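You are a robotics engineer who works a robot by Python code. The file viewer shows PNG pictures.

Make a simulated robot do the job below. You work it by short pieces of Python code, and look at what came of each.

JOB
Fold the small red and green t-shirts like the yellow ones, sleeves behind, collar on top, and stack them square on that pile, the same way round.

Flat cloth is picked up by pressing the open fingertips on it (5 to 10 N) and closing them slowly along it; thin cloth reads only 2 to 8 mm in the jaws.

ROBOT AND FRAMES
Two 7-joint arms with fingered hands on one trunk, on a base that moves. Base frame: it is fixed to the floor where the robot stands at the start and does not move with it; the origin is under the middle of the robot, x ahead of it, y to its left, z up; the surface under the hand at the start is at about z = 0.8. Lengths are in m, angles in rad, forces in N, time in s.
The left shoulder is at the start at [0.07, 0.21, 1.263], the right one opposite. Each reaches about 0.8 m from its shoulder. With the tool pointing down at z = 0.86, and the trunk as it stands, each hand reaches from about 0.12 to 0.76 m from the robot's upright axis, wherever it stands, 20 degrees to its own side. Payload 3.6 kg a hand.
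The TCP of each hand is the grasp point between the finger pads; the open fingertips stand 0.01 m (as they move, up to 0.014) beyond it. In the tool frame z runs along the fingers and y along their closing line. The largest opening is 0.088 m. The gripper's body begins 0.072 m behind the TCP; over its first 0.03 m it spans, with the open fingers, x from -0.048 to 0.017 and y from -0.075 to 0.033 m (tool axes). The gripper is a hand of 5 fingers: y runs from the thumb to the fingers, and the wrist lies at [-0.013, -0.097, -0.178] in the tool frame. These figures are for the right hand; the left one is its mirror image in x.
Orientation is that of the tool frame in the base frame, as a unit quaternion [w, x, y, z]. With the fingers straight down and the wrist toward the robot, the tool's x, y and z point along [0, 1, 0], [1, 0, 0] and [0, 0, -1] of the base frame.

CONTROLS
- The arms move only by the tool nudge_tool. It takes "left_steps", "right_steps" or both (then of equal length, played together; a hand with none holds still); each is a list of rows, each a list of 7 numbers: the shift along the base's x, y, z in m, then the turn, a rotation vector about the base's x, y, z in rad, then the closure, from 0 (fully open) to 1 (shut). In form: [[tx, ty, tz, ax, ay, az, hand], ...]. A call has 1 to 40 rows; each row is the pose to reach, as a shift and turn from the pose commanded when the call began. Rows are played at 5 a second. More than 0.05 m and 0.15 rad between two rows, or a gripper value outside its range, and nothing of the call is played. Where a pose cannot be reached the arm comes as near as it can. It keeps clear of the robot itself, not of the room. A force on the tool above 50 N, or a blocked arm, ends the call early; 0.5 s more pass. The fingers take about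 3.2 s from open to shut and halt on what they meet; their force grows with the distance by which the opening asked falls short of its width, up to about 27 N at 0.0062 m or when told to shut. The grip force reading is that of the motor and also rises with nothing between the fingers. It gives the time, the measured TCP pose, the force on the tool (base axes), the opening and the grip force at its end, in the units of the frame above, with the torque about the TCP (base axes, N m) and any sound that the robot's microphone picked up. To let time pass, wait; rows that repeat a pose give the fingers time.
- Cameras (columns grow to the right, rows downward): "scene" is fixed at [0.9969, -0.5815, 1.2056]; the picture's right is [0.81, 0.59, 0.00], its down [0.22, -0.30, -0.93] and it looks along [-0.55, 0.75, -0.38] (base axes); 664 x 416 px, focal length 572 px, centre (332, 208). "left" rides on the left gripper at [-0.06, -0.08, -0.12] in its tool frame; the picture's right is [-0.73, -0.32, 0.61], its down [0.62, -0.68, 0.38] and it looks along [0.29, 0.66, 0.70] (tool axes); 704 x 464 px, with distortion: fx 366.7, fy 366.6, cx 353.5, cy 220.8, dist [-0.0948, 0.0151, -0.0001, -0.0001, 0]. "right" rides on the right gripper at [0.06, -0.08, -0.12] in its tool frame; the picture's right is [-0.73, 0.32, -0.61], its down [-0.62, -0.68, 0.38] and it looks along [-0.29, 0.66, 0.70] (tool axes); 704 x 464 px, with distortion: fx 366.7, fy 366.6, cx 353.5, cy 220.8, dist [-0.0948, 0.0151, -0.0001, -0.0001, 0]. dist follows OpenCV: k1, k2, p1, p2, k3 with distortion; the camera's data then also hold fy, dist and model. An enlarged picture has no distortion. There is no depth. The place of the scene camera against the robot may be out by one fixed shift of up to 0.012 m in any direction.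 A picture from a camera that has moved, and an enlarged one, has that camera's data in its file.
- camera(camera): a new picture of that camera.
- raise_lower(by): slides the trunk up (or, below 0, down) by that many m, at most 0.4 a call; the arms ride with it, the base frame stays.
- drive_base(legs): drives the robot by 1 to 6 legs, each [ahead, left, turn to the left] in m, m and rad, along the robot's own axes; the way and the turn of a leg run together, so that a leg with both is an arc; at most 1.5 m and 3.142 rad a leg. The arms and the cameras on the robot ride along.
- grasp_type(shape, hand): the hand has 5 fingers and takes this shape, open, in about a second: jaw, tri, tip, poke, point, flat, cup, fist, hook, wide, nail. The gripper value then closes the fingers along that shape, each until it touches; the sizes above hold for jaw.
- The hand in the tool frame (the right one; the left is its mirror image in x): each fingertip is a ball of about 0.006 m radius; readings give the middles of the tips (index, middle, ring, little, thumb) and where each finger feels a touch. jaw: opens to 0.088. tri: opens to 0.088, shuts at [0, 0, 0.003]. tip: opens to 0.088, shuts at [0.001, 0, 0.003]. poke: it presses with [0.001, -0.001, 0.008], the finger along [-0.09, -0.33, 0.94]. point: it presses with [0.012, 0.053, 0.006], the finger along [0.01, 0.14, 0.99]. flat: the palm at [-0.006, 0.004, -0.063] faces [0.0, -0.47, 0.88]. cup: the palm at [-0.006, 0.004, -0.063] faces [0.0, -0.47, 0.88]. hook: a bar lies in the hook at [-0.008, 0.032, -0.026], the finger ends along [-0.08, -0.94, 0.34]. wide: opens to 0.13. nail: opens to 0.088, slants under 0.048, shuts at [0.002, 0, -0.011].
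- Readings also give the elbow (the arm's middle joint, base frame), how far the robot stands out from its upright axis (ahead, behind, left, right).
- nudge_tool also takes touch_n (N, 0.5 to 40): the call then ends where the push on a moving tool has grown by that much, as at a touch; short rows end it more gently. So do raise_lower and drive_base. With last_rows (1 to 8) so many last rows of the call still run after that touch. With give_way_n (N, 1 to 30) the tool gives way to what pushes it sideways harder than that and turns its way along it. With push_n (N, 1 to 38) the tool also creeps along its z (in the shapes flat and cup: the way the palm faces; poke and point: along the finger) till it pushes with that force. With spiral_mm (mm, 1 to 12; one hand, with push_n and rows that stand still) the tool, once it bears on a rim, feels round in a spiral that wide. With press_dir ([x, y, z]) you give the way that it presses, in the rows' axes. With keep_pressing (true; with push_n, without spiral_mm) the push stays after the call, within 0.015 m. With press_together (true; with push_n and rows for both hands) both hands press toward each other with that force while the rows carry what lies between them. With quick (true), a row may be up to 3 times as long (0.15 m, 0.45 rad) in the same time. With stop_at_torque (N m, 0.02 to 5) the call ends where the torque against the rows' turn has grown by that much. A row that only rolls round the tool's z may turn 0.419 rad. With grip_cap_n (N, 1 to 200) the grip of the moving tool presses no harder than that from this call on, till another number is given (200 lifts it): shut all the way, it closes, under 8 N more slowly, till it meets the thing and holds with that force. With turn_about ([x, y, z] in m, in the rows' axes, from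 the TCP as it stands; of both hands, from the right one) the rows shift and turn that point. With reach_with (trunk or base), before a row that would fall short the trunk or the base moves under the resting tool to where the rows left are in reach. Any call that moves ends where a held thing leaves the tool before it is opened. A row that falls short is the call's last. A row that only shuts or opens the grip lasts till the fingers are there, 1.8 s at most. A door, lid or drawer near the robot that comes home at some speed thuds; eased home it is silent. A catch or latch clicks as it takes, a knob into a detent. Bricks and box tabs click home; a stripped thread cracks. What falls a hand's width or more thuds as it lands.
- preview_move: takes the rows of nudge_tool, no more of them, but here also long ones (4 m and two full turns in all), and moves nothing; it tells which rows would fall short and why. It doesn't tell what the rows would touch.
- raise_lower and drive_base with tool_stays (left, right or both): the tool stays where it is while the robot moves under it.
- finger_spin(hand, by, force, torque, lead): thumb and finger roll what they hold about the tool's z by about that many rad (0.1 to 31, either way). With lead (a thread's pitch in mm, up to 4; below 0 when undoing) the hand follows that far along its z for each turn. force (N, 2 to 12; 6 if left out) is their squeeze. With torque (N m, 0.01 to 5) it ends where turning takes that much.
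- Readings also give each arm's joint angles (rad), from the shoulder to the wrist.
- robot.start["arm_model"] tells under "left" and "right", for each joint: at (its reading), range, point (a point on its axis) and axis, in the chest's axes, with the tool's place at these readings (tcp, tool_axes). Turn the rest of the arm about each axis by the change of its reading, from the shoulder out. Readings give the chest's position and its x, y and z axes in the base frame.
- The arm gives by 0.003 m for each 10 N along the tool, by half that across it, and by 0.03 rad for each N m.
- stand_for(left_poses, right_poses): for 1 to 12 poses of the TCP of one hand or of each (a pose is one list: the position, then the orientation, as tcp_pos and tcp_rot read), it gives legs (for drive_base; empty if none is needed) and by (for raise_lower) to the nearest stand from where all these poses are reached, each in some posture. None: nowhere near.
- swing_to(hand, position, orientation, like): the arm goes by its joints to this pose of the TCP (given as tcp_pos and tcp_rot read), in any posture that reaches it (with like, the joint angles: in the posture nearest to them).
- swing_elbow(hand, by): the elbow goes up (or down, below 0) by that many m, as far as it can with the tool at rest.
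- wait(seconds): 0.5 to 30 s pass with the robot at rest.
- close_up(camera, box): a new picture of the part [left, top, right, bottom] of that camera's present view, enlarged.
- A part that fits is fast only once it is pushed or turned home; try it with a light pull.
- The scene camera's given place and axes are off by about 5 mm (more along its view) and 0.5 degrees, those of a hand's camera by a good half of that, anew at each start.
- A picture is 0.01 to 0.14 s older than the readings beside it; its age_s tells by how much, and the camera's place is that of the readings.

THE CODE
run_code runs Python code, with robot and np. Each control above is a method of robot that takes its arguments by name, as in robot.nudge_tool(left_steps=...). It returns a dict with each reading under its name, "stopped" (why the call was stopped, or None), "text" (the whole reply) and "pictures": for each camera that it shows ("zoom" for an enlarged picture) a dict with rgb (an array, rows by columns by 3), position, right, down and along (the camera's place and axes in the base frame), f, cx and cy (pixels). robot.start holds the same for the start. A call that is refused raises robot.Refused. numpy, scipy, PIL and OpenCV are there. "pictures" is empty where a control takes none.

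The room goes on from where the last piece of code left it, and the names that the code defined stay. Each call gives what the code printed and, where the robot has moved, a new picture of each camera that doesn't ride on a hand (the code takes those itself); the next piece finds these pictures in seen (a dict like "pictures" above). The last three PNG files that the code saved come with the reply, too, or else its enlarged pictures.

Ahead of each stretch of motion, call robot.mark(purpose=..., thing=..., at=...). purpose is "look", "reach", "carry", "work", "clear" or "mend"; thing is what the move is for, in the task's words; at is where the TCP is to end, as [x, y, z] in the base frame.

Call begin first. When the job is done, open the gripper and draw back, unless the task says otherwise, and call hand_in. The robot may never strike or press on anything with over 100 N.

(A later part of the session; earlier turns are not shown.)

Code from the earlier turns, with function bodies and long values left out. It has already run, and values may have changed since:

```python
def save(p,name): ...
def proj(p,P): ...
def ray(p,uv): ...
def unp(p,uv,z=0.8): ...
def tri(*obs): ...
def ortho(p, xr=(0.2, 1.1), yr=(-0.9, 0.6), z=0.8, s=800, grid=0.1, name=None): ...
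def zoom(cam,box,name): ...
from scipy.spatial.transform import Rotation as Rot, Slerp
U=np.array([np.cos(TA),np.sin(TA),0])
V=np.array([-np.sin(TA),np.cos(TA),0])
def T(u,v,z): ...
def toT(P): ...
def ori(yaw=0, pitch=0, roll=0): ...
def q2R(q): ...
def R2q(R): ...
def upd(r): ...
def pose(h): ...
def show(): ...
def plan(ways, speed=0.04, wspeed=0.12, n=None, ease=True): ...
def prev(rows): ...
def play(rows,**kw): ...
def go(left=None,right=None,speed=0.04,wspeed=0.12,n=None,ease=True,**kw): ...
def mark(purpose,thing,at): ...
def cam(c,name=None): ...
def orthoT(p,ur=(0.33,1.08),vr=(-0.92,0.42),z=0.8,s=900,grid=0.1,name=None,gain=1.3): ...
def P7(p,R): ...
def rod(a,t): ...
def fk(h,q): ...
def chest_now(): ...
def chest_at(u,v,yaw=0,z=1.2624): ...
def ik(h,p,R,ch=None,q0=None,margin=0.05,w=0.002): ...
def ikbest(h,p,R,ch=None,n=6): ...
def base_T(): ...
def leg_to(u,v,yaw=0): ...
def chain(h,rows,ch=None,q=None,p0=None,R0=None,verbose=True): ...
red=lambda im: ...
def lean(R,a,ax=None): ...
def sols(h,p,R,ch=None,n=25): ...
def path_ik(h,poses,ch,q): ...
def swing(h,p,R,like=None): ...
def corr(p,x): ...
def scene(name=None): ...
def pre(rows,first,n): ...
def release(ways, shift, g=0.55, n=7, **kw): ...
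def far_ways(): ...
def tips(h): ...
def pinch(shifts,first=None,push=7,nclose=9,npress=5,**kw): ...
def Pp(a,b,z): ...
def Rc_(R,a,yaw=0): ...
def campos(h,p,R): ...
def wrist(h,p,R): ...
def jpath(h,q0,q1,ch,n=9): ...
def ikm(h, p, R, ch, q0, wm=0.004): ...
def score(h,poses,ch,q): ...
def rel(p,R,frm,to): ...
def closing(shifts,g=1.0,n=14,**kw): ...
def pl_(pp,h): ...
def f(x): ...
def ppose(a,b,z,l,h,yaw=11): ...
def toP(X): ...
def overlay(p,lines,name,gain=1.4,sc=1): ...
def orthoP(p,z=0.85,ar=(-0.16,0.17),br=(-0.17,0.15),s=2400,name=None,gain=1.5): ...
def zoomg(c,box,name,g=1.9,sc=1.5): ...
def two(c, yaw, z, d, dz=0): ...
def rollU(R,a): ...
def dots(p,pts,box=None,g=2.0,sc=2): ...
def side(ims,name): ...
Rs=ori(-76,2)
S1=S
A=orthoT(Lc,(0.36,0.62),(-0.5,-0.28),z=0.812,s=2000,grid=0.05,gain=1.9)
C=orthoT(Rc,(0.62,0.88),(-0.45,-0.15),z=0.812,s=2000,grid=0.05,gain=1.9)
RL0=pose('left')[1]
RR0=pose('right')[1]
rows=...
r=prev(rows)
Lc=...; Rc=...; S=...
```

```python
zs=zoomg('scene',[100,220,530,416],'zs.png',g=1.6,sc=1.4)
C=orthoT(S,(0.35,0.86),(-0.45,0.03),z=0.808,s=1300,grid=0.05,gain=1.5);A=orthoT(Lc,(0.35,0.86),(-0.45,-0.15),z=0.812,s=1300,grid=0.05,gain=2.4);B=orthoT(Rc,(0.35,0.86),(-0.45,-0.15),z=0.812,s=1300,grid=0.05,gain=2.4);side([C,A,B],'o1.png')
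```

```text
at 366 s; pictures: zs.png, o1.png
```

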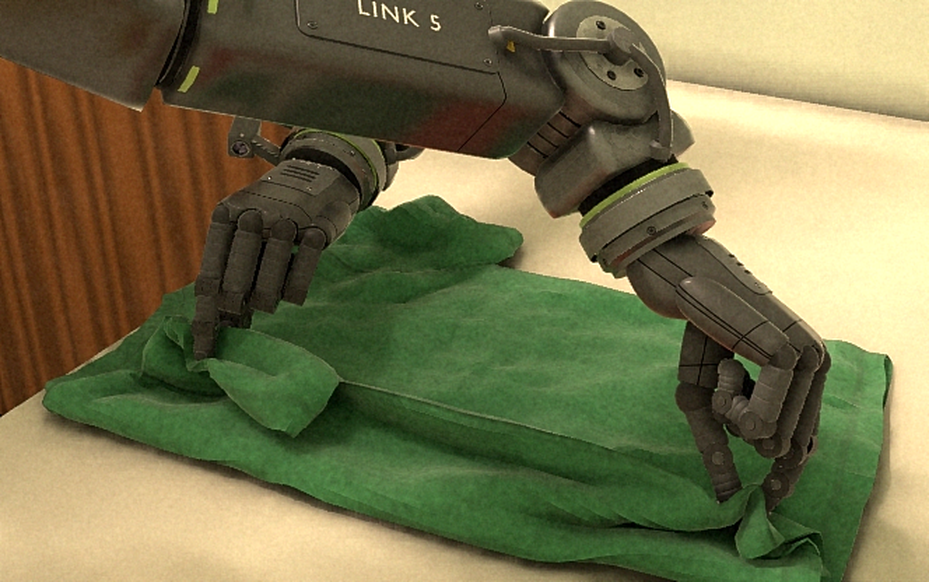

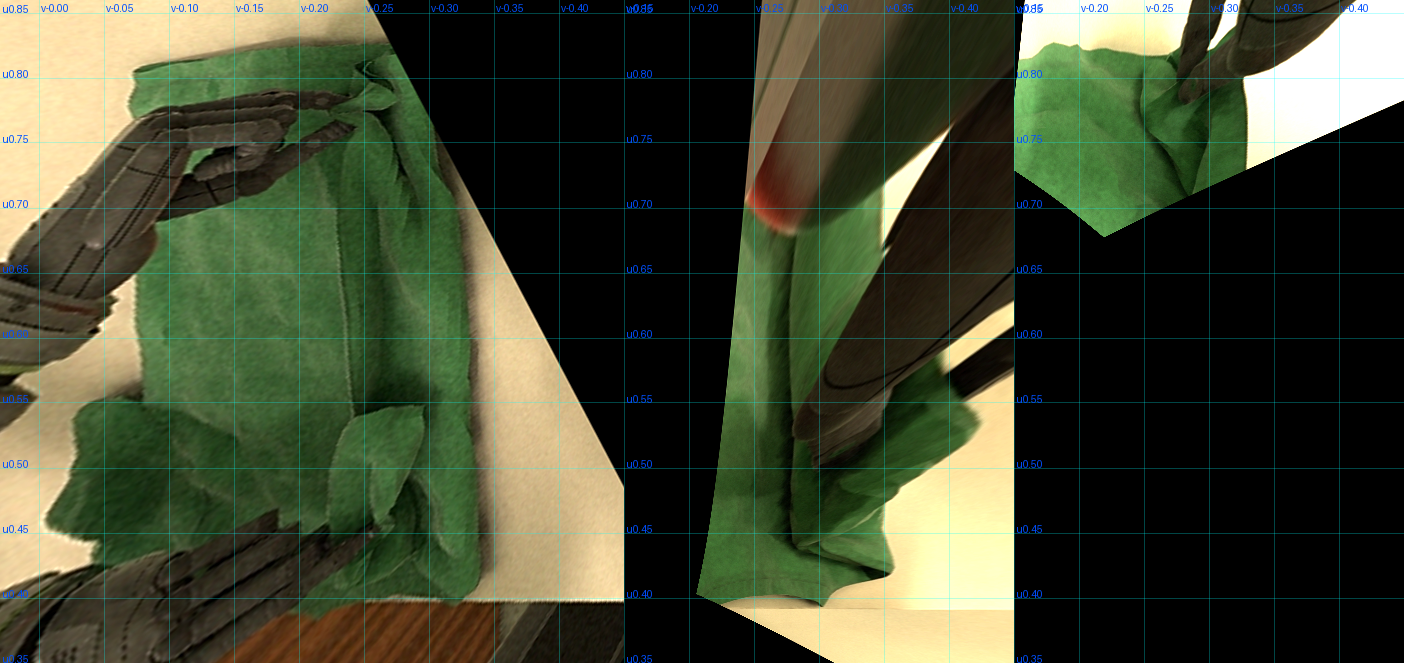

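```python
RL0=pose('left')[1];RR0=pose('right')[1]
RhL=rollU(ori(4,5),-10)
rows=release({'left':[(T(0.487,-0.255,0.885),rollU(RL0,10),0.6),(T(0.62,-0.10,0.92),ori(-30,8),0.62),(T(0.755,-0.083,0.885),RhL,0.64),(T(0.775,-0.088,0.848),RhL,0.64)],
              'right':[(T(0.788,-0.262,0.878),rollU(RR0,8),0.6),(T(0.70,-0.33,0.925),ori(25,8),0.6),(T(0.55,-0.26,0.935),ori(55,5),0.6),(T(0.495,-0.095,0.905),ori(76,2),0.6)]},
             {'left':T(0,0.003,0.006),'right':T(0.006,0,0.002)},g=0.62,n=7)
print(len(rows['left']))
r=prev(rows)
if 'every row' in r['text']:
    mark('reach','green t-shirt left sleeve and hem corner',T(0.495,-0.095,0.905));play(rows);show()
    Lc=cam('left','L.png');Rc=cam('right','R.png');S=scene()
```

```text
30
every row is in reach
left fingertips at the last pose, as now bent (base frame): [[0.789, 0.027, 0.846], [0.771, 0.04, 0.894], [0.764, 0.054, 0.898], [0.761, 0.064, 0.9], [0.775, 0.027, 0.847]]
right fingertips at the last pose, as now bent (base frame): [[0.503, -0.013, 0.904], [0.51, -0.025, 0.954], [0.524, -0.03, 0.96], [0.533, -0.032, 0.964], [0.502, -0.025, 0.904]]
t 373.8 stopped: None
left T [ 0.7749 -0.0885  0.8469] F [0.0, -0.3, 0.5] w 0.0312 g 0.0 elb [0.399 0.067 1.069] q [0.754, 0.342, -0.96, 1.133, 0.426, -0.78, 0.808]
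right T [ 0.495  -0.0945  0.9058] F [-0.1, -0.6, 0.1] w 0.0339 g 0.1 elb [ 0.481 -0.49   1.103] q [0.97, 0.298, -1.587, 1.861, 0.698, -0.915, 0.428]
at 374 s; pictures: scene, L.png, R.png
```

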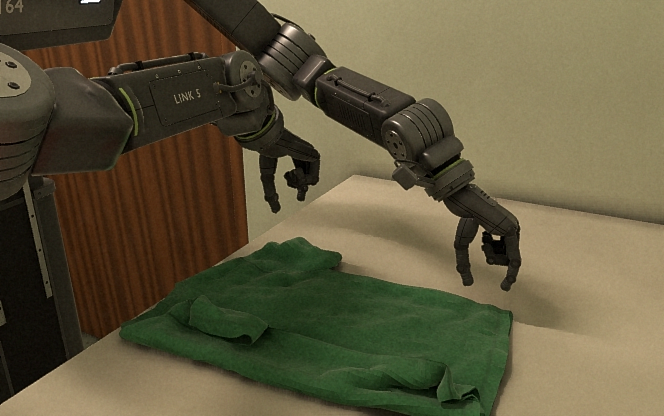

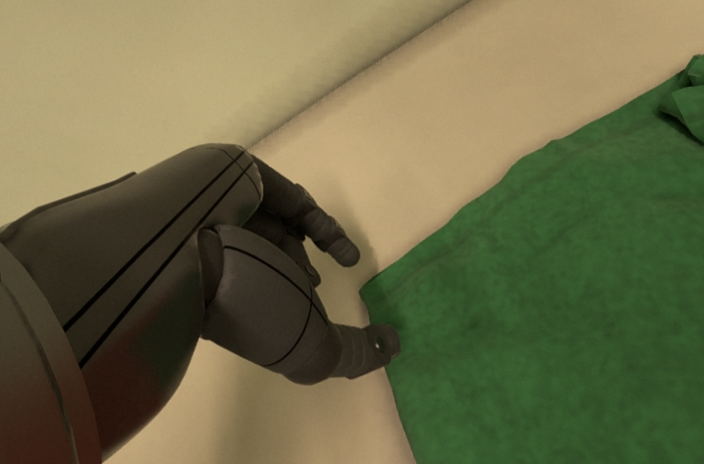

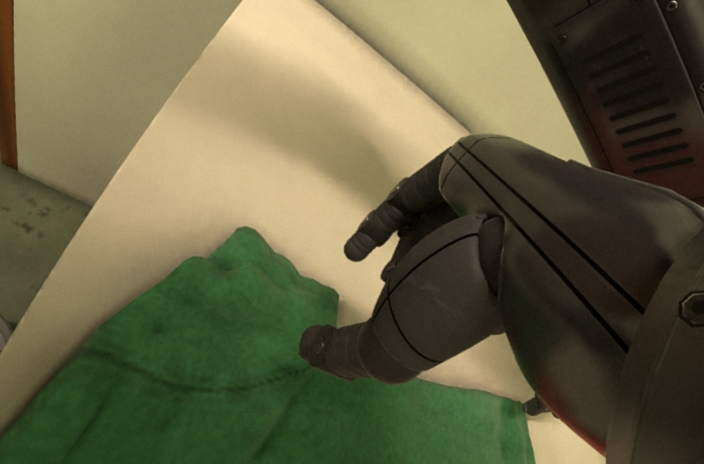

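```python
zs=zoomg('scene',[100,220,530,416],'zs.png',g=1.6,sc=1.4)
C=orthoT(S,(0.35,0.86),(-0.40,0.03),z=0.808,s=1300,grid=0.05,gain=1.5);A=orthoT(Lc,(0.35,0.86),(-0.33,0.0),z=0.808,s=1300,grid=0.05,gain=2.0);B=orthoT(Rc,(0.35,0.86),(-0.25,0.03),z=0.812,s=1300,grid=0.05,gain=2.0);side([C,A,B],'o1.png')
zr=zoomg('right',[60,200,380,430],'zr.png',g=2.4,sc=1.2)
```

```text
at 374 s; pictures: zs.png, o1.png, zr.png
```

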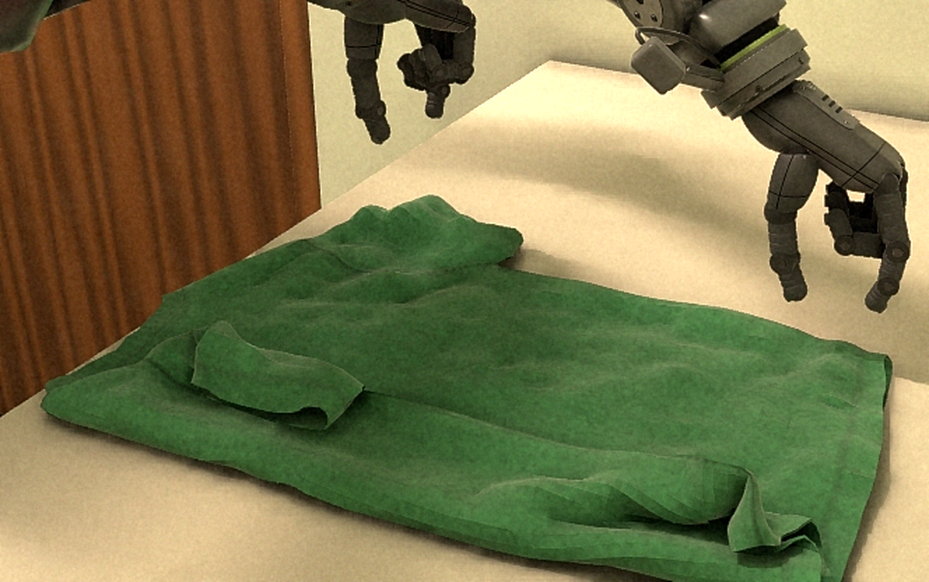

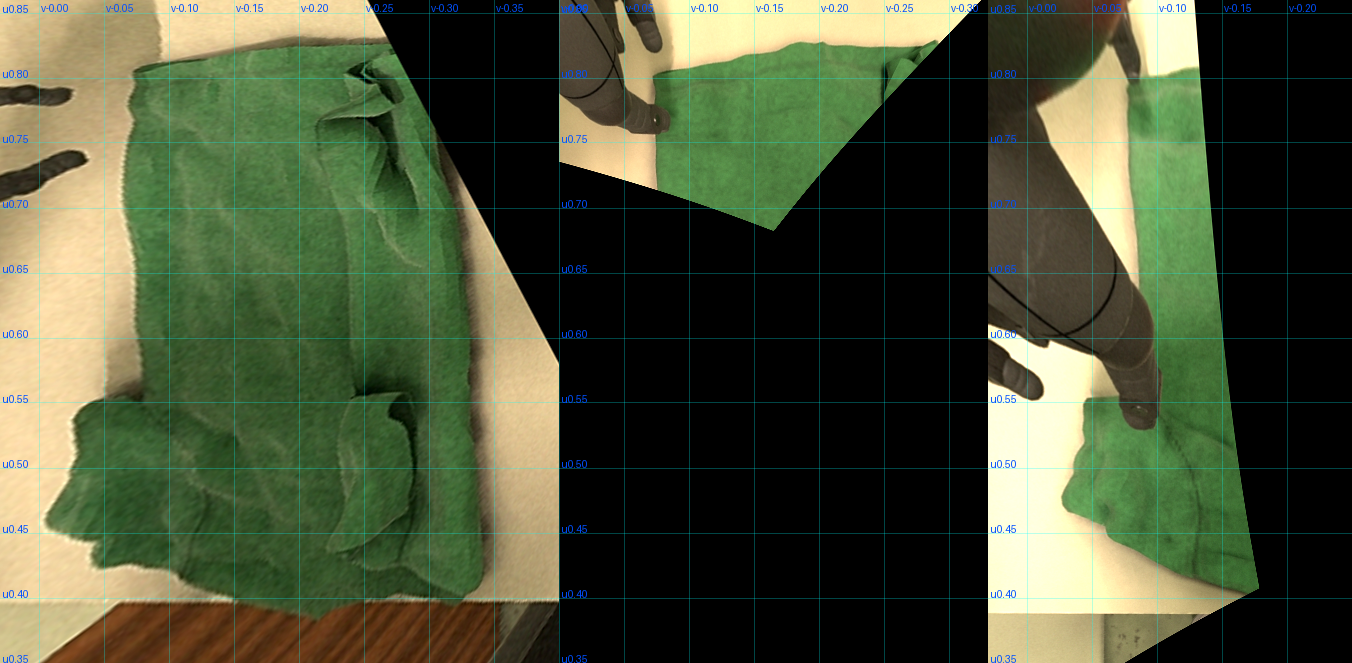

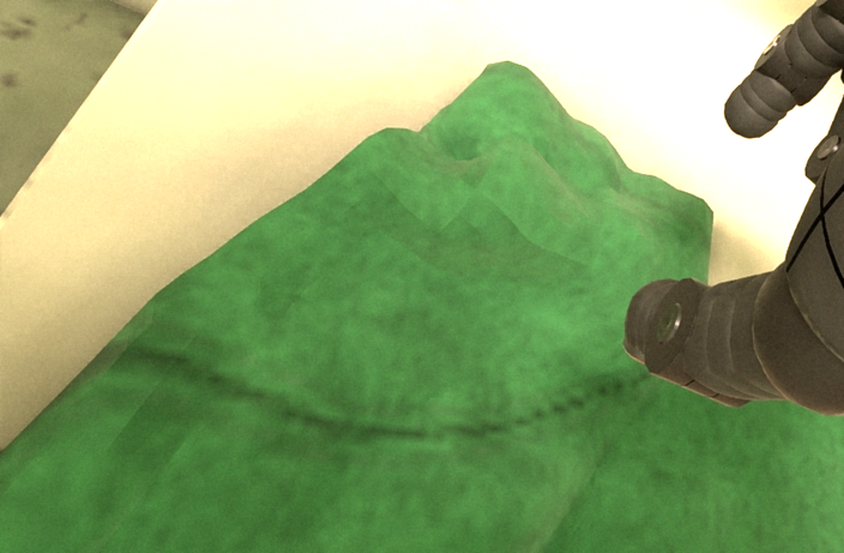

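```python
RhL=rollU(ori(3,3),-10);Rs=ori(84,1)
rows=plan({'left':[(T(0.779,-0.086,0.836),RhL,0.68),(T(0.780,-0.086,0.826),RhL,0.68)],'right':[(T(0.482,-0.070,0.865),Rs,0.62),(T(0.479,-0.064,0.838),Rs,0.62)]},speed=0.02)
r=prev(rows)
if 'every row' in r['text']:
    mark('reach','green t-shirt left sleeve and hem corner',T(0.479,-0.064,0.81));play(rows)
    r=pinch({'left':np.zeros(3),'right':T(0,-0.004,0)},first={'left':T(0,0,-0.014),'right':T(0,0,-0.025)},push=6,nclose=8,press_dir=[0,0,-1])
    show();print(tips('left')[[0,4]],tips('right')[[0,4]])
    Lc=cam('left');Rc=cam('right');S=scene();side([dots(Lc,[],(230,170,560,464)),dots(Rc,[],(100,170,470,464))],'d.png')
    orthoT(S,(0.35,0.86),(-0.40,0.03),z=0.808,s=1300,grid=0.05,gain=1.5,name='o1.png')
```

```text
every row is in reach
left fingertips at the last pose, as now bent (base frame): [[0.805, 0.033, 0.825], [0.776, 0.042, 0.865], [0.77, 0.056, 0.869], [0.767, 0.065, 0.872], [0.761, 0.024, 0.823]]
right fingertips at the last pose, as now bent (base frame): [[0.482, 0.029, 0.834], [0.49, 0.003, 0.876], [0.504, 0.0, 0.883], [0.513, 0.0, 0.889], [0.484, -0.019, 0.834]]
t 380.8 stopped: None
left T [ 0.7798 -0.0865  0.81  ] F [0.7, -0.8, 4.6] w 0.0066 g 26.9 elb [0.409 0.044 1.068] q [0.773, 0.262, -0.972, 0.909, 0.487, -0.658, 0.707]
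right T [ 0.4781 -0.0679  0.8103] F [-0.4, 0.4, 6.4] w 0.0066 g 26.9 elb [ 0.46  -0.449  1.071] q [0.864, 0.155, -1.696, 1.522, 0.749, -0.681, 0.185]
[[ 0.7868 -0.0871  0.8086]
 [ 0.7742 -0.0872  0.8088]] [[ 0.4772 -0.0605  0.8081]
 [ 0.4773 -0.0727  0.809 ]]
at 381 s; pictures: scene, d.png, o1.png
```

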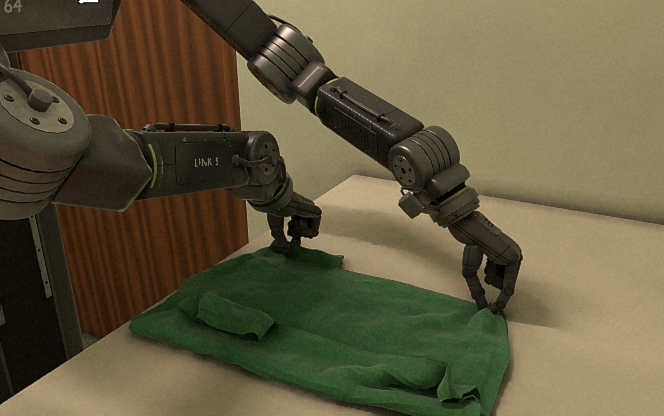

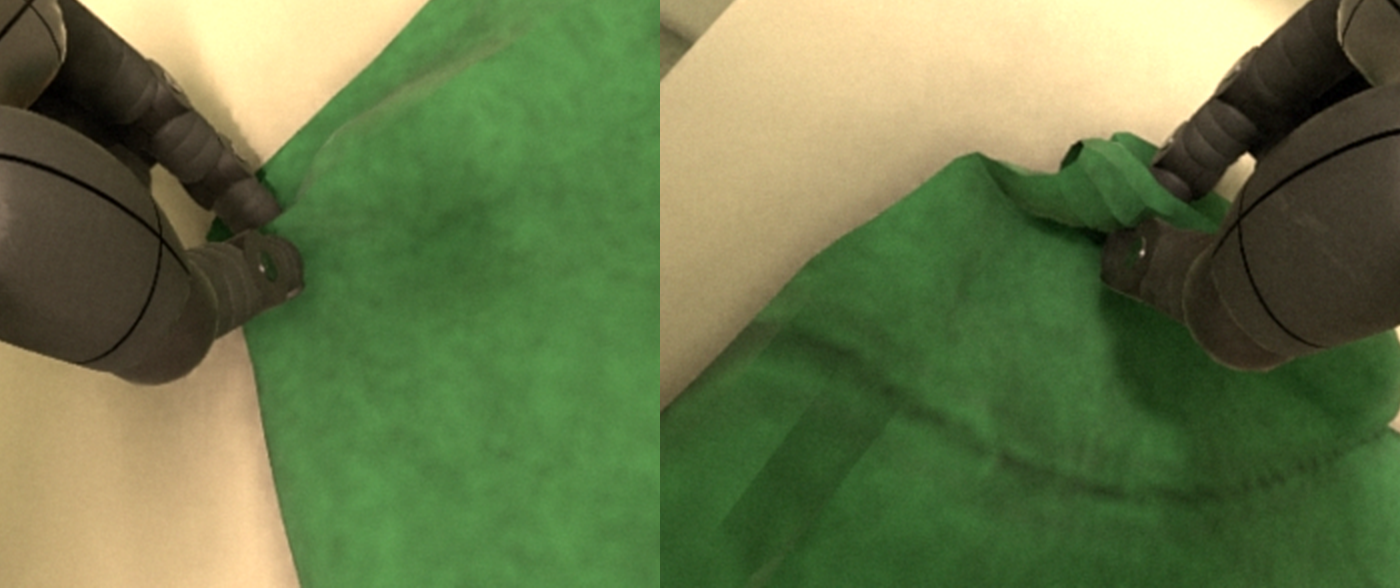

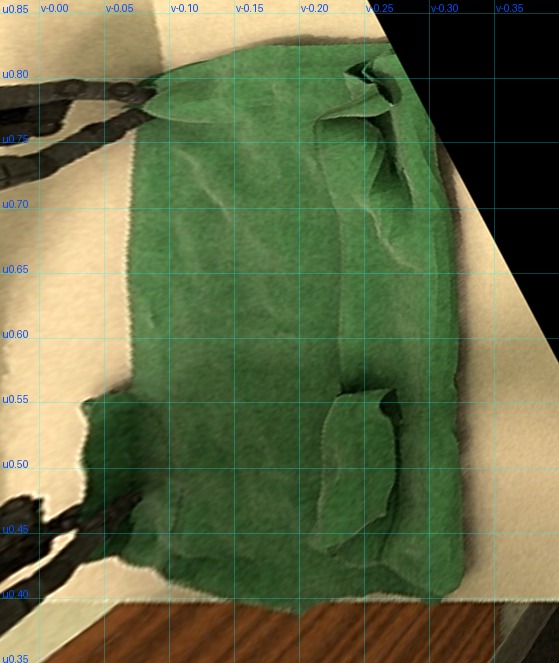

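```python
RL0=pose('left')[1];RR0=pose('right')[1]
rows=plan({'right':[(T(0.478,-0.090,0.852),rollU(RR0,8),1),(T(0.479,-0.140,0.882),rollU(RR0,20),1),(T(0.480,-0.190,0.866),rollU(RR0,32),1),(T(0.480,-0.214,0.836),rollU(RR0,38),1)],
           'left':[(T(0.781,-0.101,0.842),rollU(RL0,8),1),(T(0.782,-0.142,0.864),rollU(RL0,20),1),(T(0.784,-0.182,0.853),rollU(RL0,32),1),(T(0.785,-0.200,0.830),rollU(RL0,38),1)]},speed=0.016,wspeed=0.07)
r=prev(rows)
if 'every row' in r['text']:
    mark('work','green t-shirt left side fold',T(0.48,-0.214,0.836));play(rows);show()
    Lc=cam('left','L.png');Rc=cam('right','R.png');S=scene()
    C=orthoT(S,(0.35,0.86),(-0.40,-0.03),z=0.808,s=1300,grid=0.05,gain=1.5);A=orthoT(Lc,(0.35,0.86),(-0.33,-0.05),z=0.812,s=1300,grid=0.05,gain=2.2);B=orthoT(Rc,(0.35,0.86),(-0.33,-0.05),z=0.812,s=1300,grid=0.05,gain=2.2);side([C,A,B],'o1.png')
```

```text
left hand would fall short: row 14, 15, 16 (row 14: the arm is stretched; short by 0.006 m and 0.017 rad; the last pose is in reach with the trunk moved by -0.05 m; with reach_with the robot looks for a place from which the rows are in reach)
left fingertips at the last pose, as now bent (base frame): [[0.811, -0.081, 0.826], [0.803, -0.099, 0.875], [0.798, -0.091, 0.886], [0.796, -0.084, 0.894], [0.799, -0.083, 0.827]]
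right fingertips at the last pose, as now bent (base frame): [[0.506, -0.135, 0.836], [0.518, -0.174, 0.87], [0.533, -0.178, 0.872], [0.543, -0.181, 0.874], [0.507, -0.145, 0.829]]
at 381 s; pictures: scene
```

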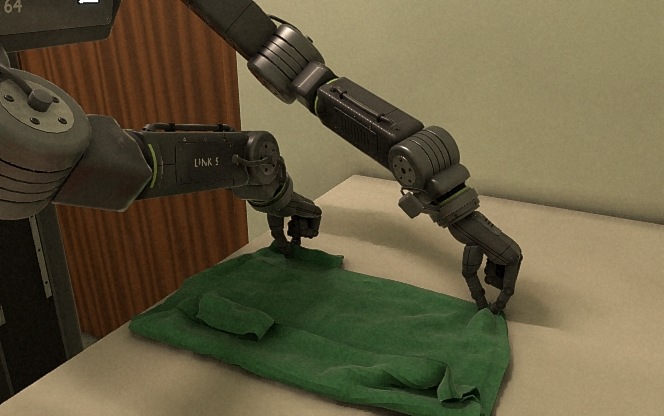

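```python
def LP(a,p): return rollU(RL0*Rot.from_euler('x',0),a) if p==0 else rollU(lean(RL0,-p),a)
print(lean(RL0,-10).apply([0,0,1])@U)
rows=plan({'right':[(T(0.478,-0.090,0.852),rollU(RR0,8),1),(T(0.479,-0.140,0.882),rollU(RR0,20),1),(T(0.480,-0.190,0.866),rollU(RR0,32),1),(T(0.480,-0.214,0.836),rollU(RR0,38),1)],
           'left':[(T(0.781,-0.101,0.842),LP(8,1),1),(T(0.782,-0.142,0.864),LP(20,3),1),(T(0.784,-0.182,0.853),LP(32,6),1),(T(0.785,-0.200,0.830),LP(37,8),1)]},speed=0.016,wspeed=0.07)
r=prev(rows)
if 'every row' in r['text']:
    mark('work','green t-shirt left side fold',T(0.48,-0.214,0.836));play(rows);show()
    Lc=cam('left','L.png');Rc=cam('right','R.png');S=scene()
    C=orthoT(S,(0.35,0.86),(-0.40,-0.03),z=0.808,s=1300,grid=0.05,gain=1.5);A=orthoT(Lc,(0.35,0.86),(-0.33,-0.05),z=0.812,s=1300,grid=0.05,gain=2.2);B=orthoT(Rc,(0.35,0.86),(-0.33,-0.05),z=0.812,s=1300,grid=0.05,gain=2.2);side([C,A,B],'o1.png')
```

```text
0.22898653418338757
every row is in reach
left fingertips at the last pose, as now bent (base frame): [[0.812, -0.082, 0.827], [0.796, -0.098, 0.874], [0.791, -0.09, 0.885], [0.788, -0.083, 0.893], [0.8, -0.082, 0.826]]
right fingertips at the last pose, as now bent (base frame): [[0.506, -0.135, 0.836], [0.518, -0.174, 0.87], [0.533, -0.178, 0.872], [0.543, -0.181, 0.874], [0.507, -0.145, 0.829]]
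t 385.3 stopped: None
left T [ 0.7856 -0.2012  0.8275] F [-0.6, -0.3, 0.7] w 0.0048 g 26.8 elb [ 0.435 -0.121  1.106] q [0.939, -0.274, -1.426, 0.407, -0.07, -0.934, 1.084]
right T [ 0.4813 -0.2149  0.8335] F [1.7, 1.8, -2.0] w 0.006 g 27.1 elb [ 0.441 -0.608  1.116] q [0.955, 0.689, -2.046, 1.672, 0.775, 0.464, 0.105]
at 385 s; pictures: scene, L.png, R.png, o1.png
```

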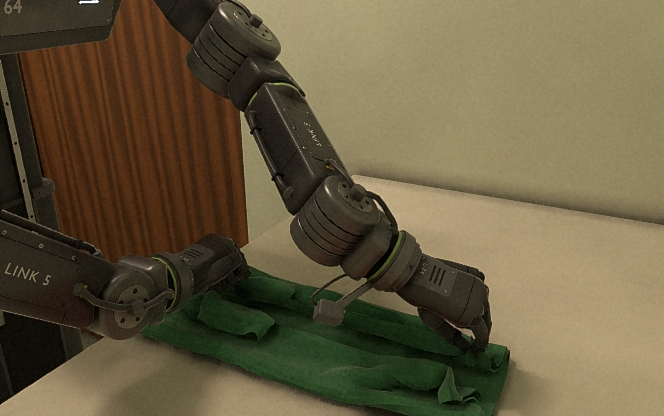

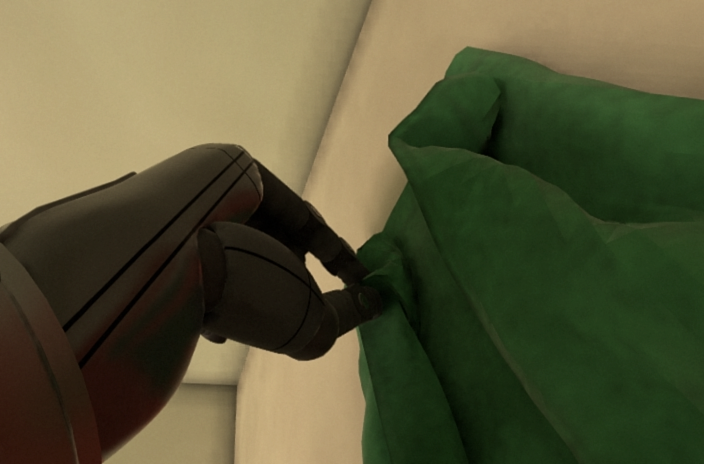

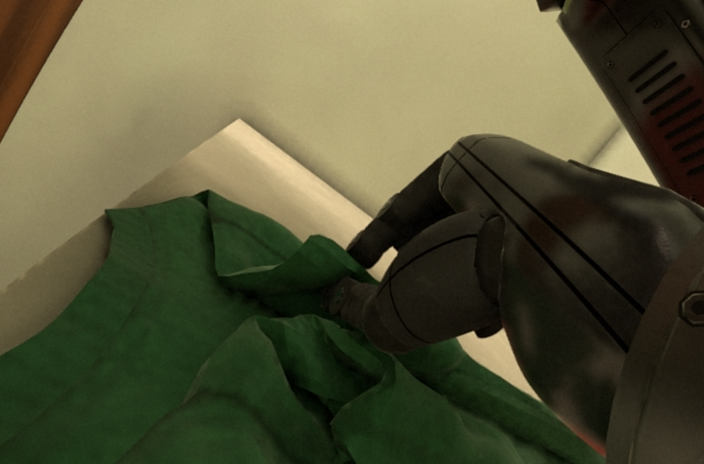

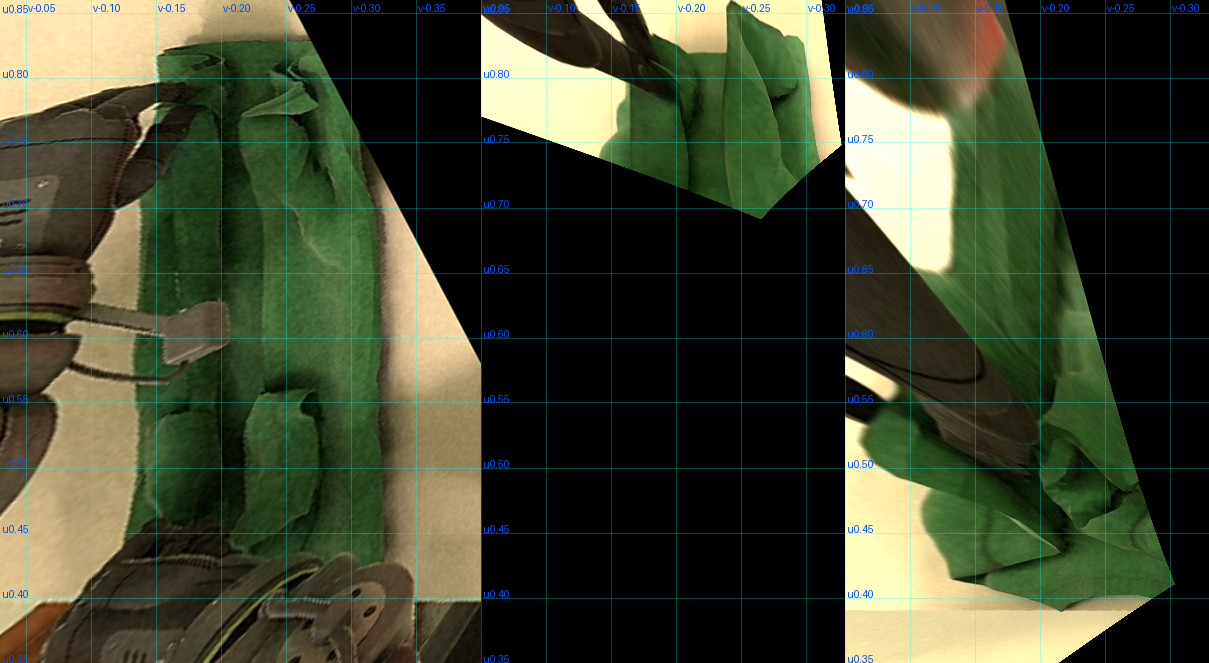

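```python
def desc(R):
    z=R.apply([0,0,1]);y=R.apply([0,1,0]);return 'z(u,v,z)=%s y=%s'%(np.round([z@U,z@V,z[2]],2),np.round([y@U,y@V,y[2]],2))
for k,v in list(globals().items()):
    if isinstance(v,Rot) and v.single: print(k,desc(v))
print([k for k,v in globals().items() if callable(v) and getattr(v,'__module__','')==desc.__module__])
```

```text
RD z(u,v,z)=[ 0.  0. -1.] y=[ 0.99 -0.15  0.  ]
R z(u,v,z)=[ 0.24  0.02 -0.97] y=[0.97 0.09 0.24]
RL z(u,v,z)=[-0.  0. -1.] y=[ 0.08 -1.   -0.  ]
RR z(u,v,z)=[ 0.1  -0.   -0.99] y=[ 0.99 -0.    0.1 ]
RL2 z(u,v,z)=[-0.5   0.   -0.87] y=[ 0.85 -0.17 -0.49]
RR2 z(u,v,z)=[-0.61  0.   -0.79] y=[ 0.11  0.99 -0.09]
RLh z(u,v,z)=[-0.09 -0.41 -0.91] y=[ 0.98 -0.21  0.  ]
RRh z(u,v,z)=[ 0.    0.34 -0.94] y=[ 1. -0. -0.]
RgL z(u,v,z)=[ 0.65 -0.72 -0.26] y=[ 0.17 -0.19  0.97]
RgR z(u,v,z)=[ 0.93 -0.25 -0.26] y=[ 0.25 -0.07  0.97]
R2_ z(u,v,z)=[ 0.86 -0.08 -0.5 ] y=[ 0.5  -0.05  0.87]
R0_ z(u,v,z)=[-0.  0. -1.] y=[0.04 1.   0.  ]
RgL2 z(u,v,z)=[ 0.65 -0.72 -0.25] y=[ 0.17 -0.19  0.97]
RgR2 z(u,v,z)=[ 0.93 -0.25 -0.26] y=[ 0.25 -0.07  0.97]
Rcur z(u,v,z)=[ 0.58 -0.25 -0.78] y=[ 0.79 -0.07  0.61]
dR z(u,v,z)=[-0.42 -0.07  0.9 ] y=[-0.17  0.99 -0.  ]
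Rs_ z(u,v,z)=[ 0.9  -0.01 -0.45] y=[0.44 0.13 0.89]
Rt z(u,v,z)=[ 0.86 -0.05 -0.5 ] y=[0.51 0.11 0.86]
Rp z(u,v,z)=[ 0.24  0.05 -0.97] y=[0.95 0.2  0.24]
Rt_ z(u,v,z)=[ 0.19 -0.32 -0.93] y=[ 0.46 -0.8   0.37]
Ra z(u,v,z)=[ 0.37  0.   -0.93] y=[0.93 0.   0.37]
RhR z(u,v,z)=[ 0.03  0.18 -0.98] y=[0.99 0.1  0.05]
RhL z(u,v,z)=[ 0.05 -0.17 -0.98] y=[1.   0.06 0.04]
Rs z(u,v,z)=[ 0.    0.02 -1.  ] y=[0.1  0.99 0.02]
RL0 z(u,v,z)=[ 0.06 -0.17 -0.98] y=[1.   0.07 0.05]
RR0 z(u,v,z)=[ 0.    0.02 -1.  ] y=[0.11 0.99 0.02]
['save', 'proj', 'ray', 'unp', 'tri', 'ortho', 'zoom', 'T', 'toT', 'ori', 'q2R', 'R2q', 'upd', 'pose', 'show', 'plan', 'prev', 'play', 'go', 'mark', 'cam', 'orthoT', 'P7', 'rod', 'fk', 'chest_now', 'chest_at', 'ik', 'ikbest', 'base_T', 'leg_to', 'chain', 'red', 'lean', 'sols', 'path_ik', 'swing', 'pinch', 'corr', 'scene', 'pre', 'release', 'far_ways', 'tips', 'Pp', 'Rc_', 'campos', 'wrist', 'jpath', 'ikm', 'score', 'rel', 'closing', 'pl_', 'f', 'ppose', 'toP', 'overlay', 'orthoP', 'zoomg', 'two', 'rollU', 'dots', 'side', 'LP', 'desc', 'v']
at 385 s; pictures: none, as the robot has not moved
```

```python
RL0=pose('left')[1];RR0=pose('right')[1]
rows=release({'left':[(T(0.790,-0.203,0.872),rollU(RL0,-14),0.62),(T(0.795,-0.175,0.89),rollU(ori(0,10),-10),0.62)],
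              'right':[(T(0.481,-0.245,0.88),rollU(RR0,-10),0.6),(T(0.52,-0.30,0.94),ori(62,10),0.6)]},
             {'left':T(0.004,-0.002,0.002),'right':T(0,-0.008,0.006)},g=0.64,n=7)
print(len(rows['left']))
r=prev(rows)
if 'every row' in r['text']:
    mark('reach','green t-shirt hem',T(0.52,-0.30,0.94));play(rows);show()
    Lc=cam('left','L.png');Rc=cam('right','R.png');S=scene()
    zs=zoomg('scene',[100,220,530,416],'zs.png',g=1.6,sc=1.4)
```

```text
16
every row is in reach
left fingertips at the last pose, as now bent (base frame): [[0.817, -0.055, 0.89], [0.798, -0.04, 0.936], [0.793, -0.026, 0.939], [0.79, -0.017, 0.941], [0.805, -0.057, 0.889]]
right fingertips at the last pose, as now bent (base frame): [[0.56, -0.212, 0.938], [0.56, -0.233, 0.989], [0.573, -0.24, 0.993], [0.581, -0.245, 0.997], [0.556, -0.224, 0.938]]
t 389.9 stopped: None
left T [ 0.7941 -0.1732  0.8906] F [0.1, -0.9, 0.0] w 0.0318 g 0.0 elb [0.439 0.042 1.106] q [0.962, 0.26, -1.285, 1.136, 0.368, -0.784, 1.134]
right T [ 0.52   -0.2994  0.9397] F [0.2, 1.1, -1.3] w 0.0345 g 0.1 elb [ 0.378 -0.69   1.151] q [0.787, 1.047, -1.391, 2.295, 0.637, -0.668, 0.419]
at 390 s; pictures: scene, L.png, R.png, zs.png
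```

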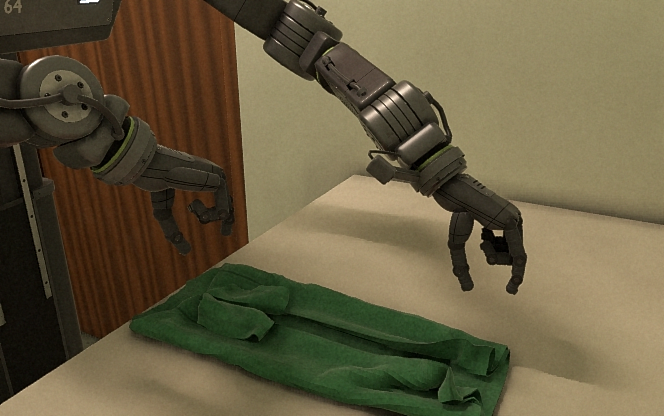

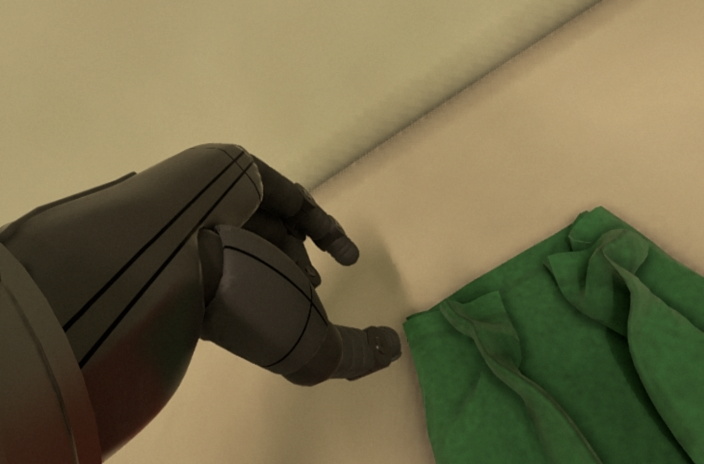

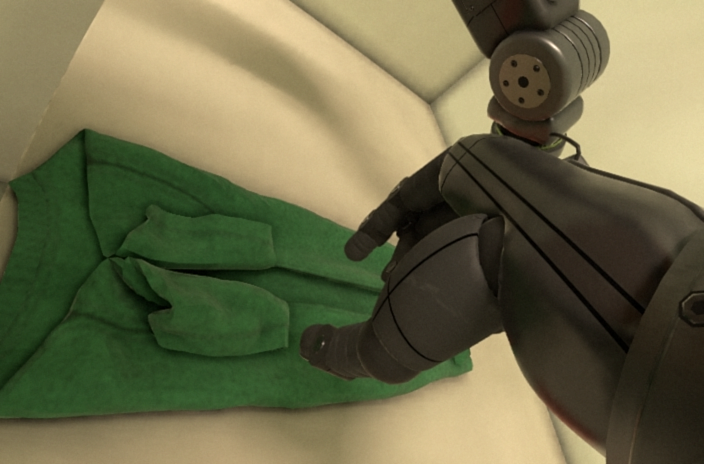

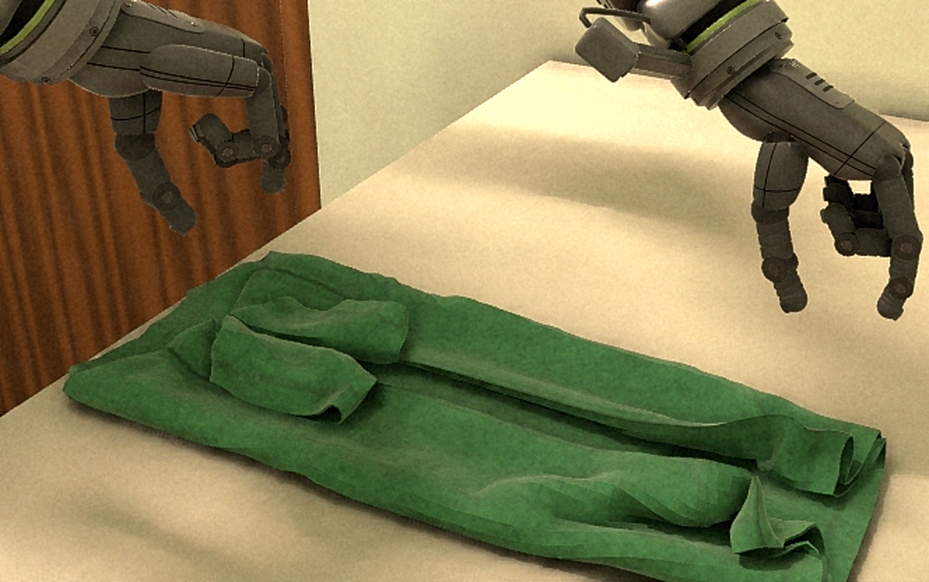

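```python
r_=((0.35,0.86),(-0.37,-0.10))
side([orthoT(S,*r_,z=0.81,s=1400,grid=0.05,gain=1.5),orthoT(Lc,*r_,z=0.81,s=1400,grid=0.05,gain=2.2),orthoT(Rc,*r_,z=0.81,s=1400,grid=0.05,gain=2.2)],'o1.png')
zl=zoomg('left',[380,180,704,420],'zl.png',g=2.4,sc=1.2)
for nm,a,b in [('L shoulder',(85,129),(269,252)),('L neck',(8,183),(188,291))]:
    X,e=tri((Rc,a),(zs,b));print(nm,toT(X),e)
for nm,a,b in [('L hem',(404,323),(885,438)),('R corner tip',(600,252),(757,475))]:
    X,e=tri((Lc,a),(zs,b));print(nm,toT(X),e)
X,e=tri((Lc,(602,207)),(Rc,(471,368)));print('R hem',toT(X),e)
print('R shoulder',toT(unp(zs,(64,390),0.806)[0]))
```

```text
L shoulder [ 0.4146 -0.145   0.814 ] [np.float64(0.00024314515195518257), np.float64(0.00024314515195531742)]
L neck [ 0.3865 -0.196   0.8016] [np.float64(0.0013190026192988029), np.float64(0.001319002619298797)]
L hem [ 0.8219 -0.1638  0.8134] [np.float64(0.001297926000466729), np.float64(0.001297926000466781)]
R corner tip [ 0.7827 -0.2661  0.8461] [np.float64(0.0019830142171988643), np.float64(0.001983014217198629)]
R hem [ 0.8209 -0.2965  0.8153] [np.float64(0.0005149371129430838), np.float64(0.0005149371129430994)]
R shoulder [ 0.4066 -0.3189  0.806 ]
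at 390 s; pictures: o1.png, zl.png
```

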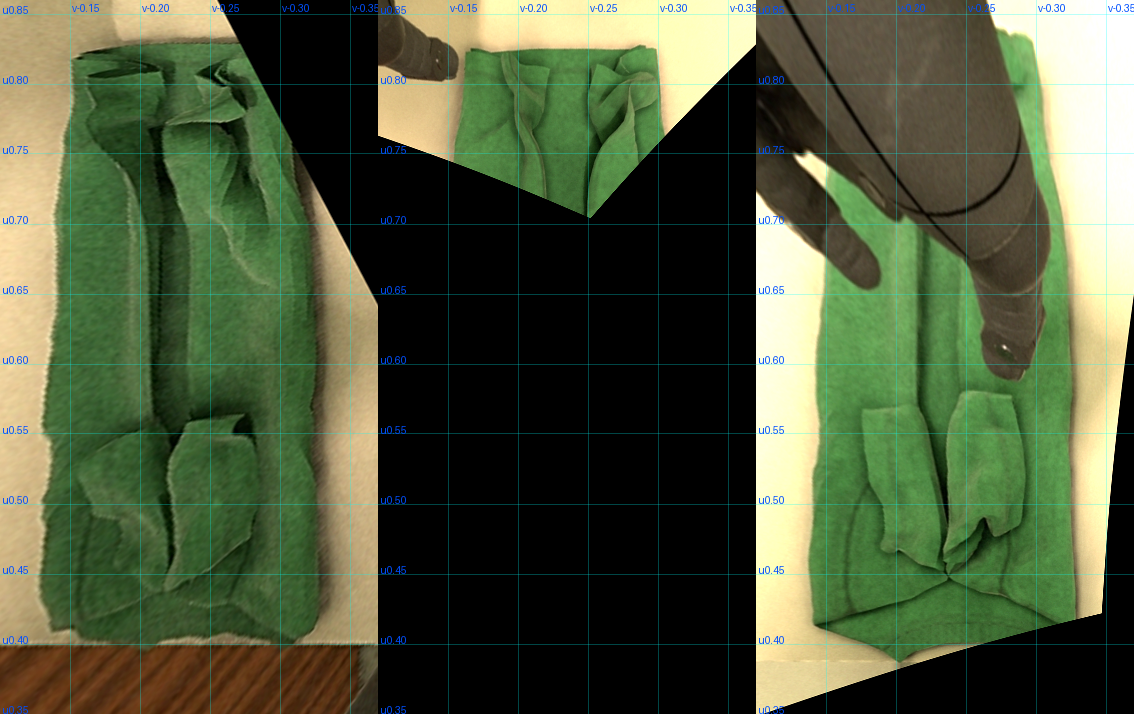

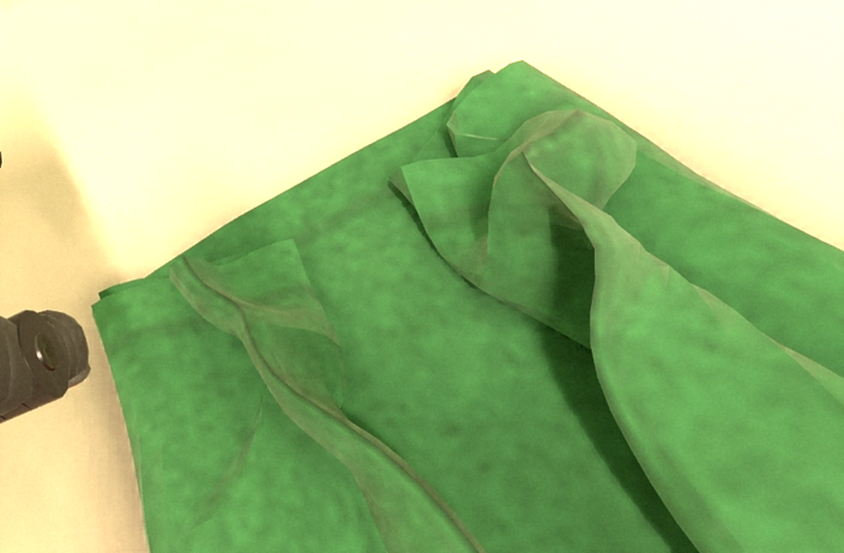

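```python
RLh=rollU(ori(0,4),-22);RRh=rollU(ori(0,4),22);Rsw=rollU(ori(5,3),26)
rows=plan({'right':[(T(0.70,-0.33,0.885),rollU(ori(15,5),15),0.62),(T(0.764,-0.318,0.830),Rsw,0.62),(T(0.766,-0.295,0.825),Rsw,0.62)],
           'left':[(T(0.798,-0.155,0.88),RLh,0.62),(T(0.80,-0.150,0.87),RLh,0.62),(None,RLh,0.62)]})
r2=None
r=prev(rows)
if 'every row' in r['text']:
    mark('work','green t-shirt hem pleat',T(0.77,-0.232,0.824));play(rows)
    go(right=[(T(0.768,-0.26,0.824),Rsw,0.62),(T(0.770,-0.230,0.824),Rsw,0.62),(T(0.782,-0.232,0.848),Rsw,0.62),(T(0.80,-0.285,0.862),RRh,0.62)],speed=0.016);show()
    Lc=cam('left','L.png');Rc=cam('right','R.png');S=scene()
    r_=((0.66,0.86),(-0.37,-0.10))
    side([orthoT(Lc,*r_,z=0.81,s=2200,grid=0.05,gain=2.2),orthoT(Rc,*r_,z=0.81,s=2200,grid=0.05,gain=2.2)],'o1.png')
```

```text
every row is in reach
left fingertips at the last pose, as now bent (base frame): [[0.836, -0.028, 0.869], [0.804, -0.011, 0.903], [0.8, 0.004, 0.905], [0.796, 0.015, 0.906], [0.791, -0.036, 0.866]]
right fingertips at the last pose, as now bent (base frame): [[0.823, -0.174, 0.824], [0.799, -0.205, 0.858], [0.8, -0.22, 0.857], [0.801, -0.231, 0.858], [0.777, -0.184, 0.82]]
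t 396.7 stopped: None
left T [ 0.8005 -0.1491  0.8698] F [0.4, -0.8, 0.5] w 0.0318 g 0.1 elb [0.438 0.054 1.108] q [0.963, 0.298, -1.26, 0.969, 0.829, -0.546, 0.826]
right T [ 0.8002 -0.2854  0.8621] F [0.7, 1.9, -0.5] w 0.0333 g 0.1 elb [ 0.455 -0.528  1.079] q [0.801, 0.403, -1.051, 1.154, 0.525, -0.675, 1.042]
at 397 s; pictures: scene, L.png, R.png, o1.png
```

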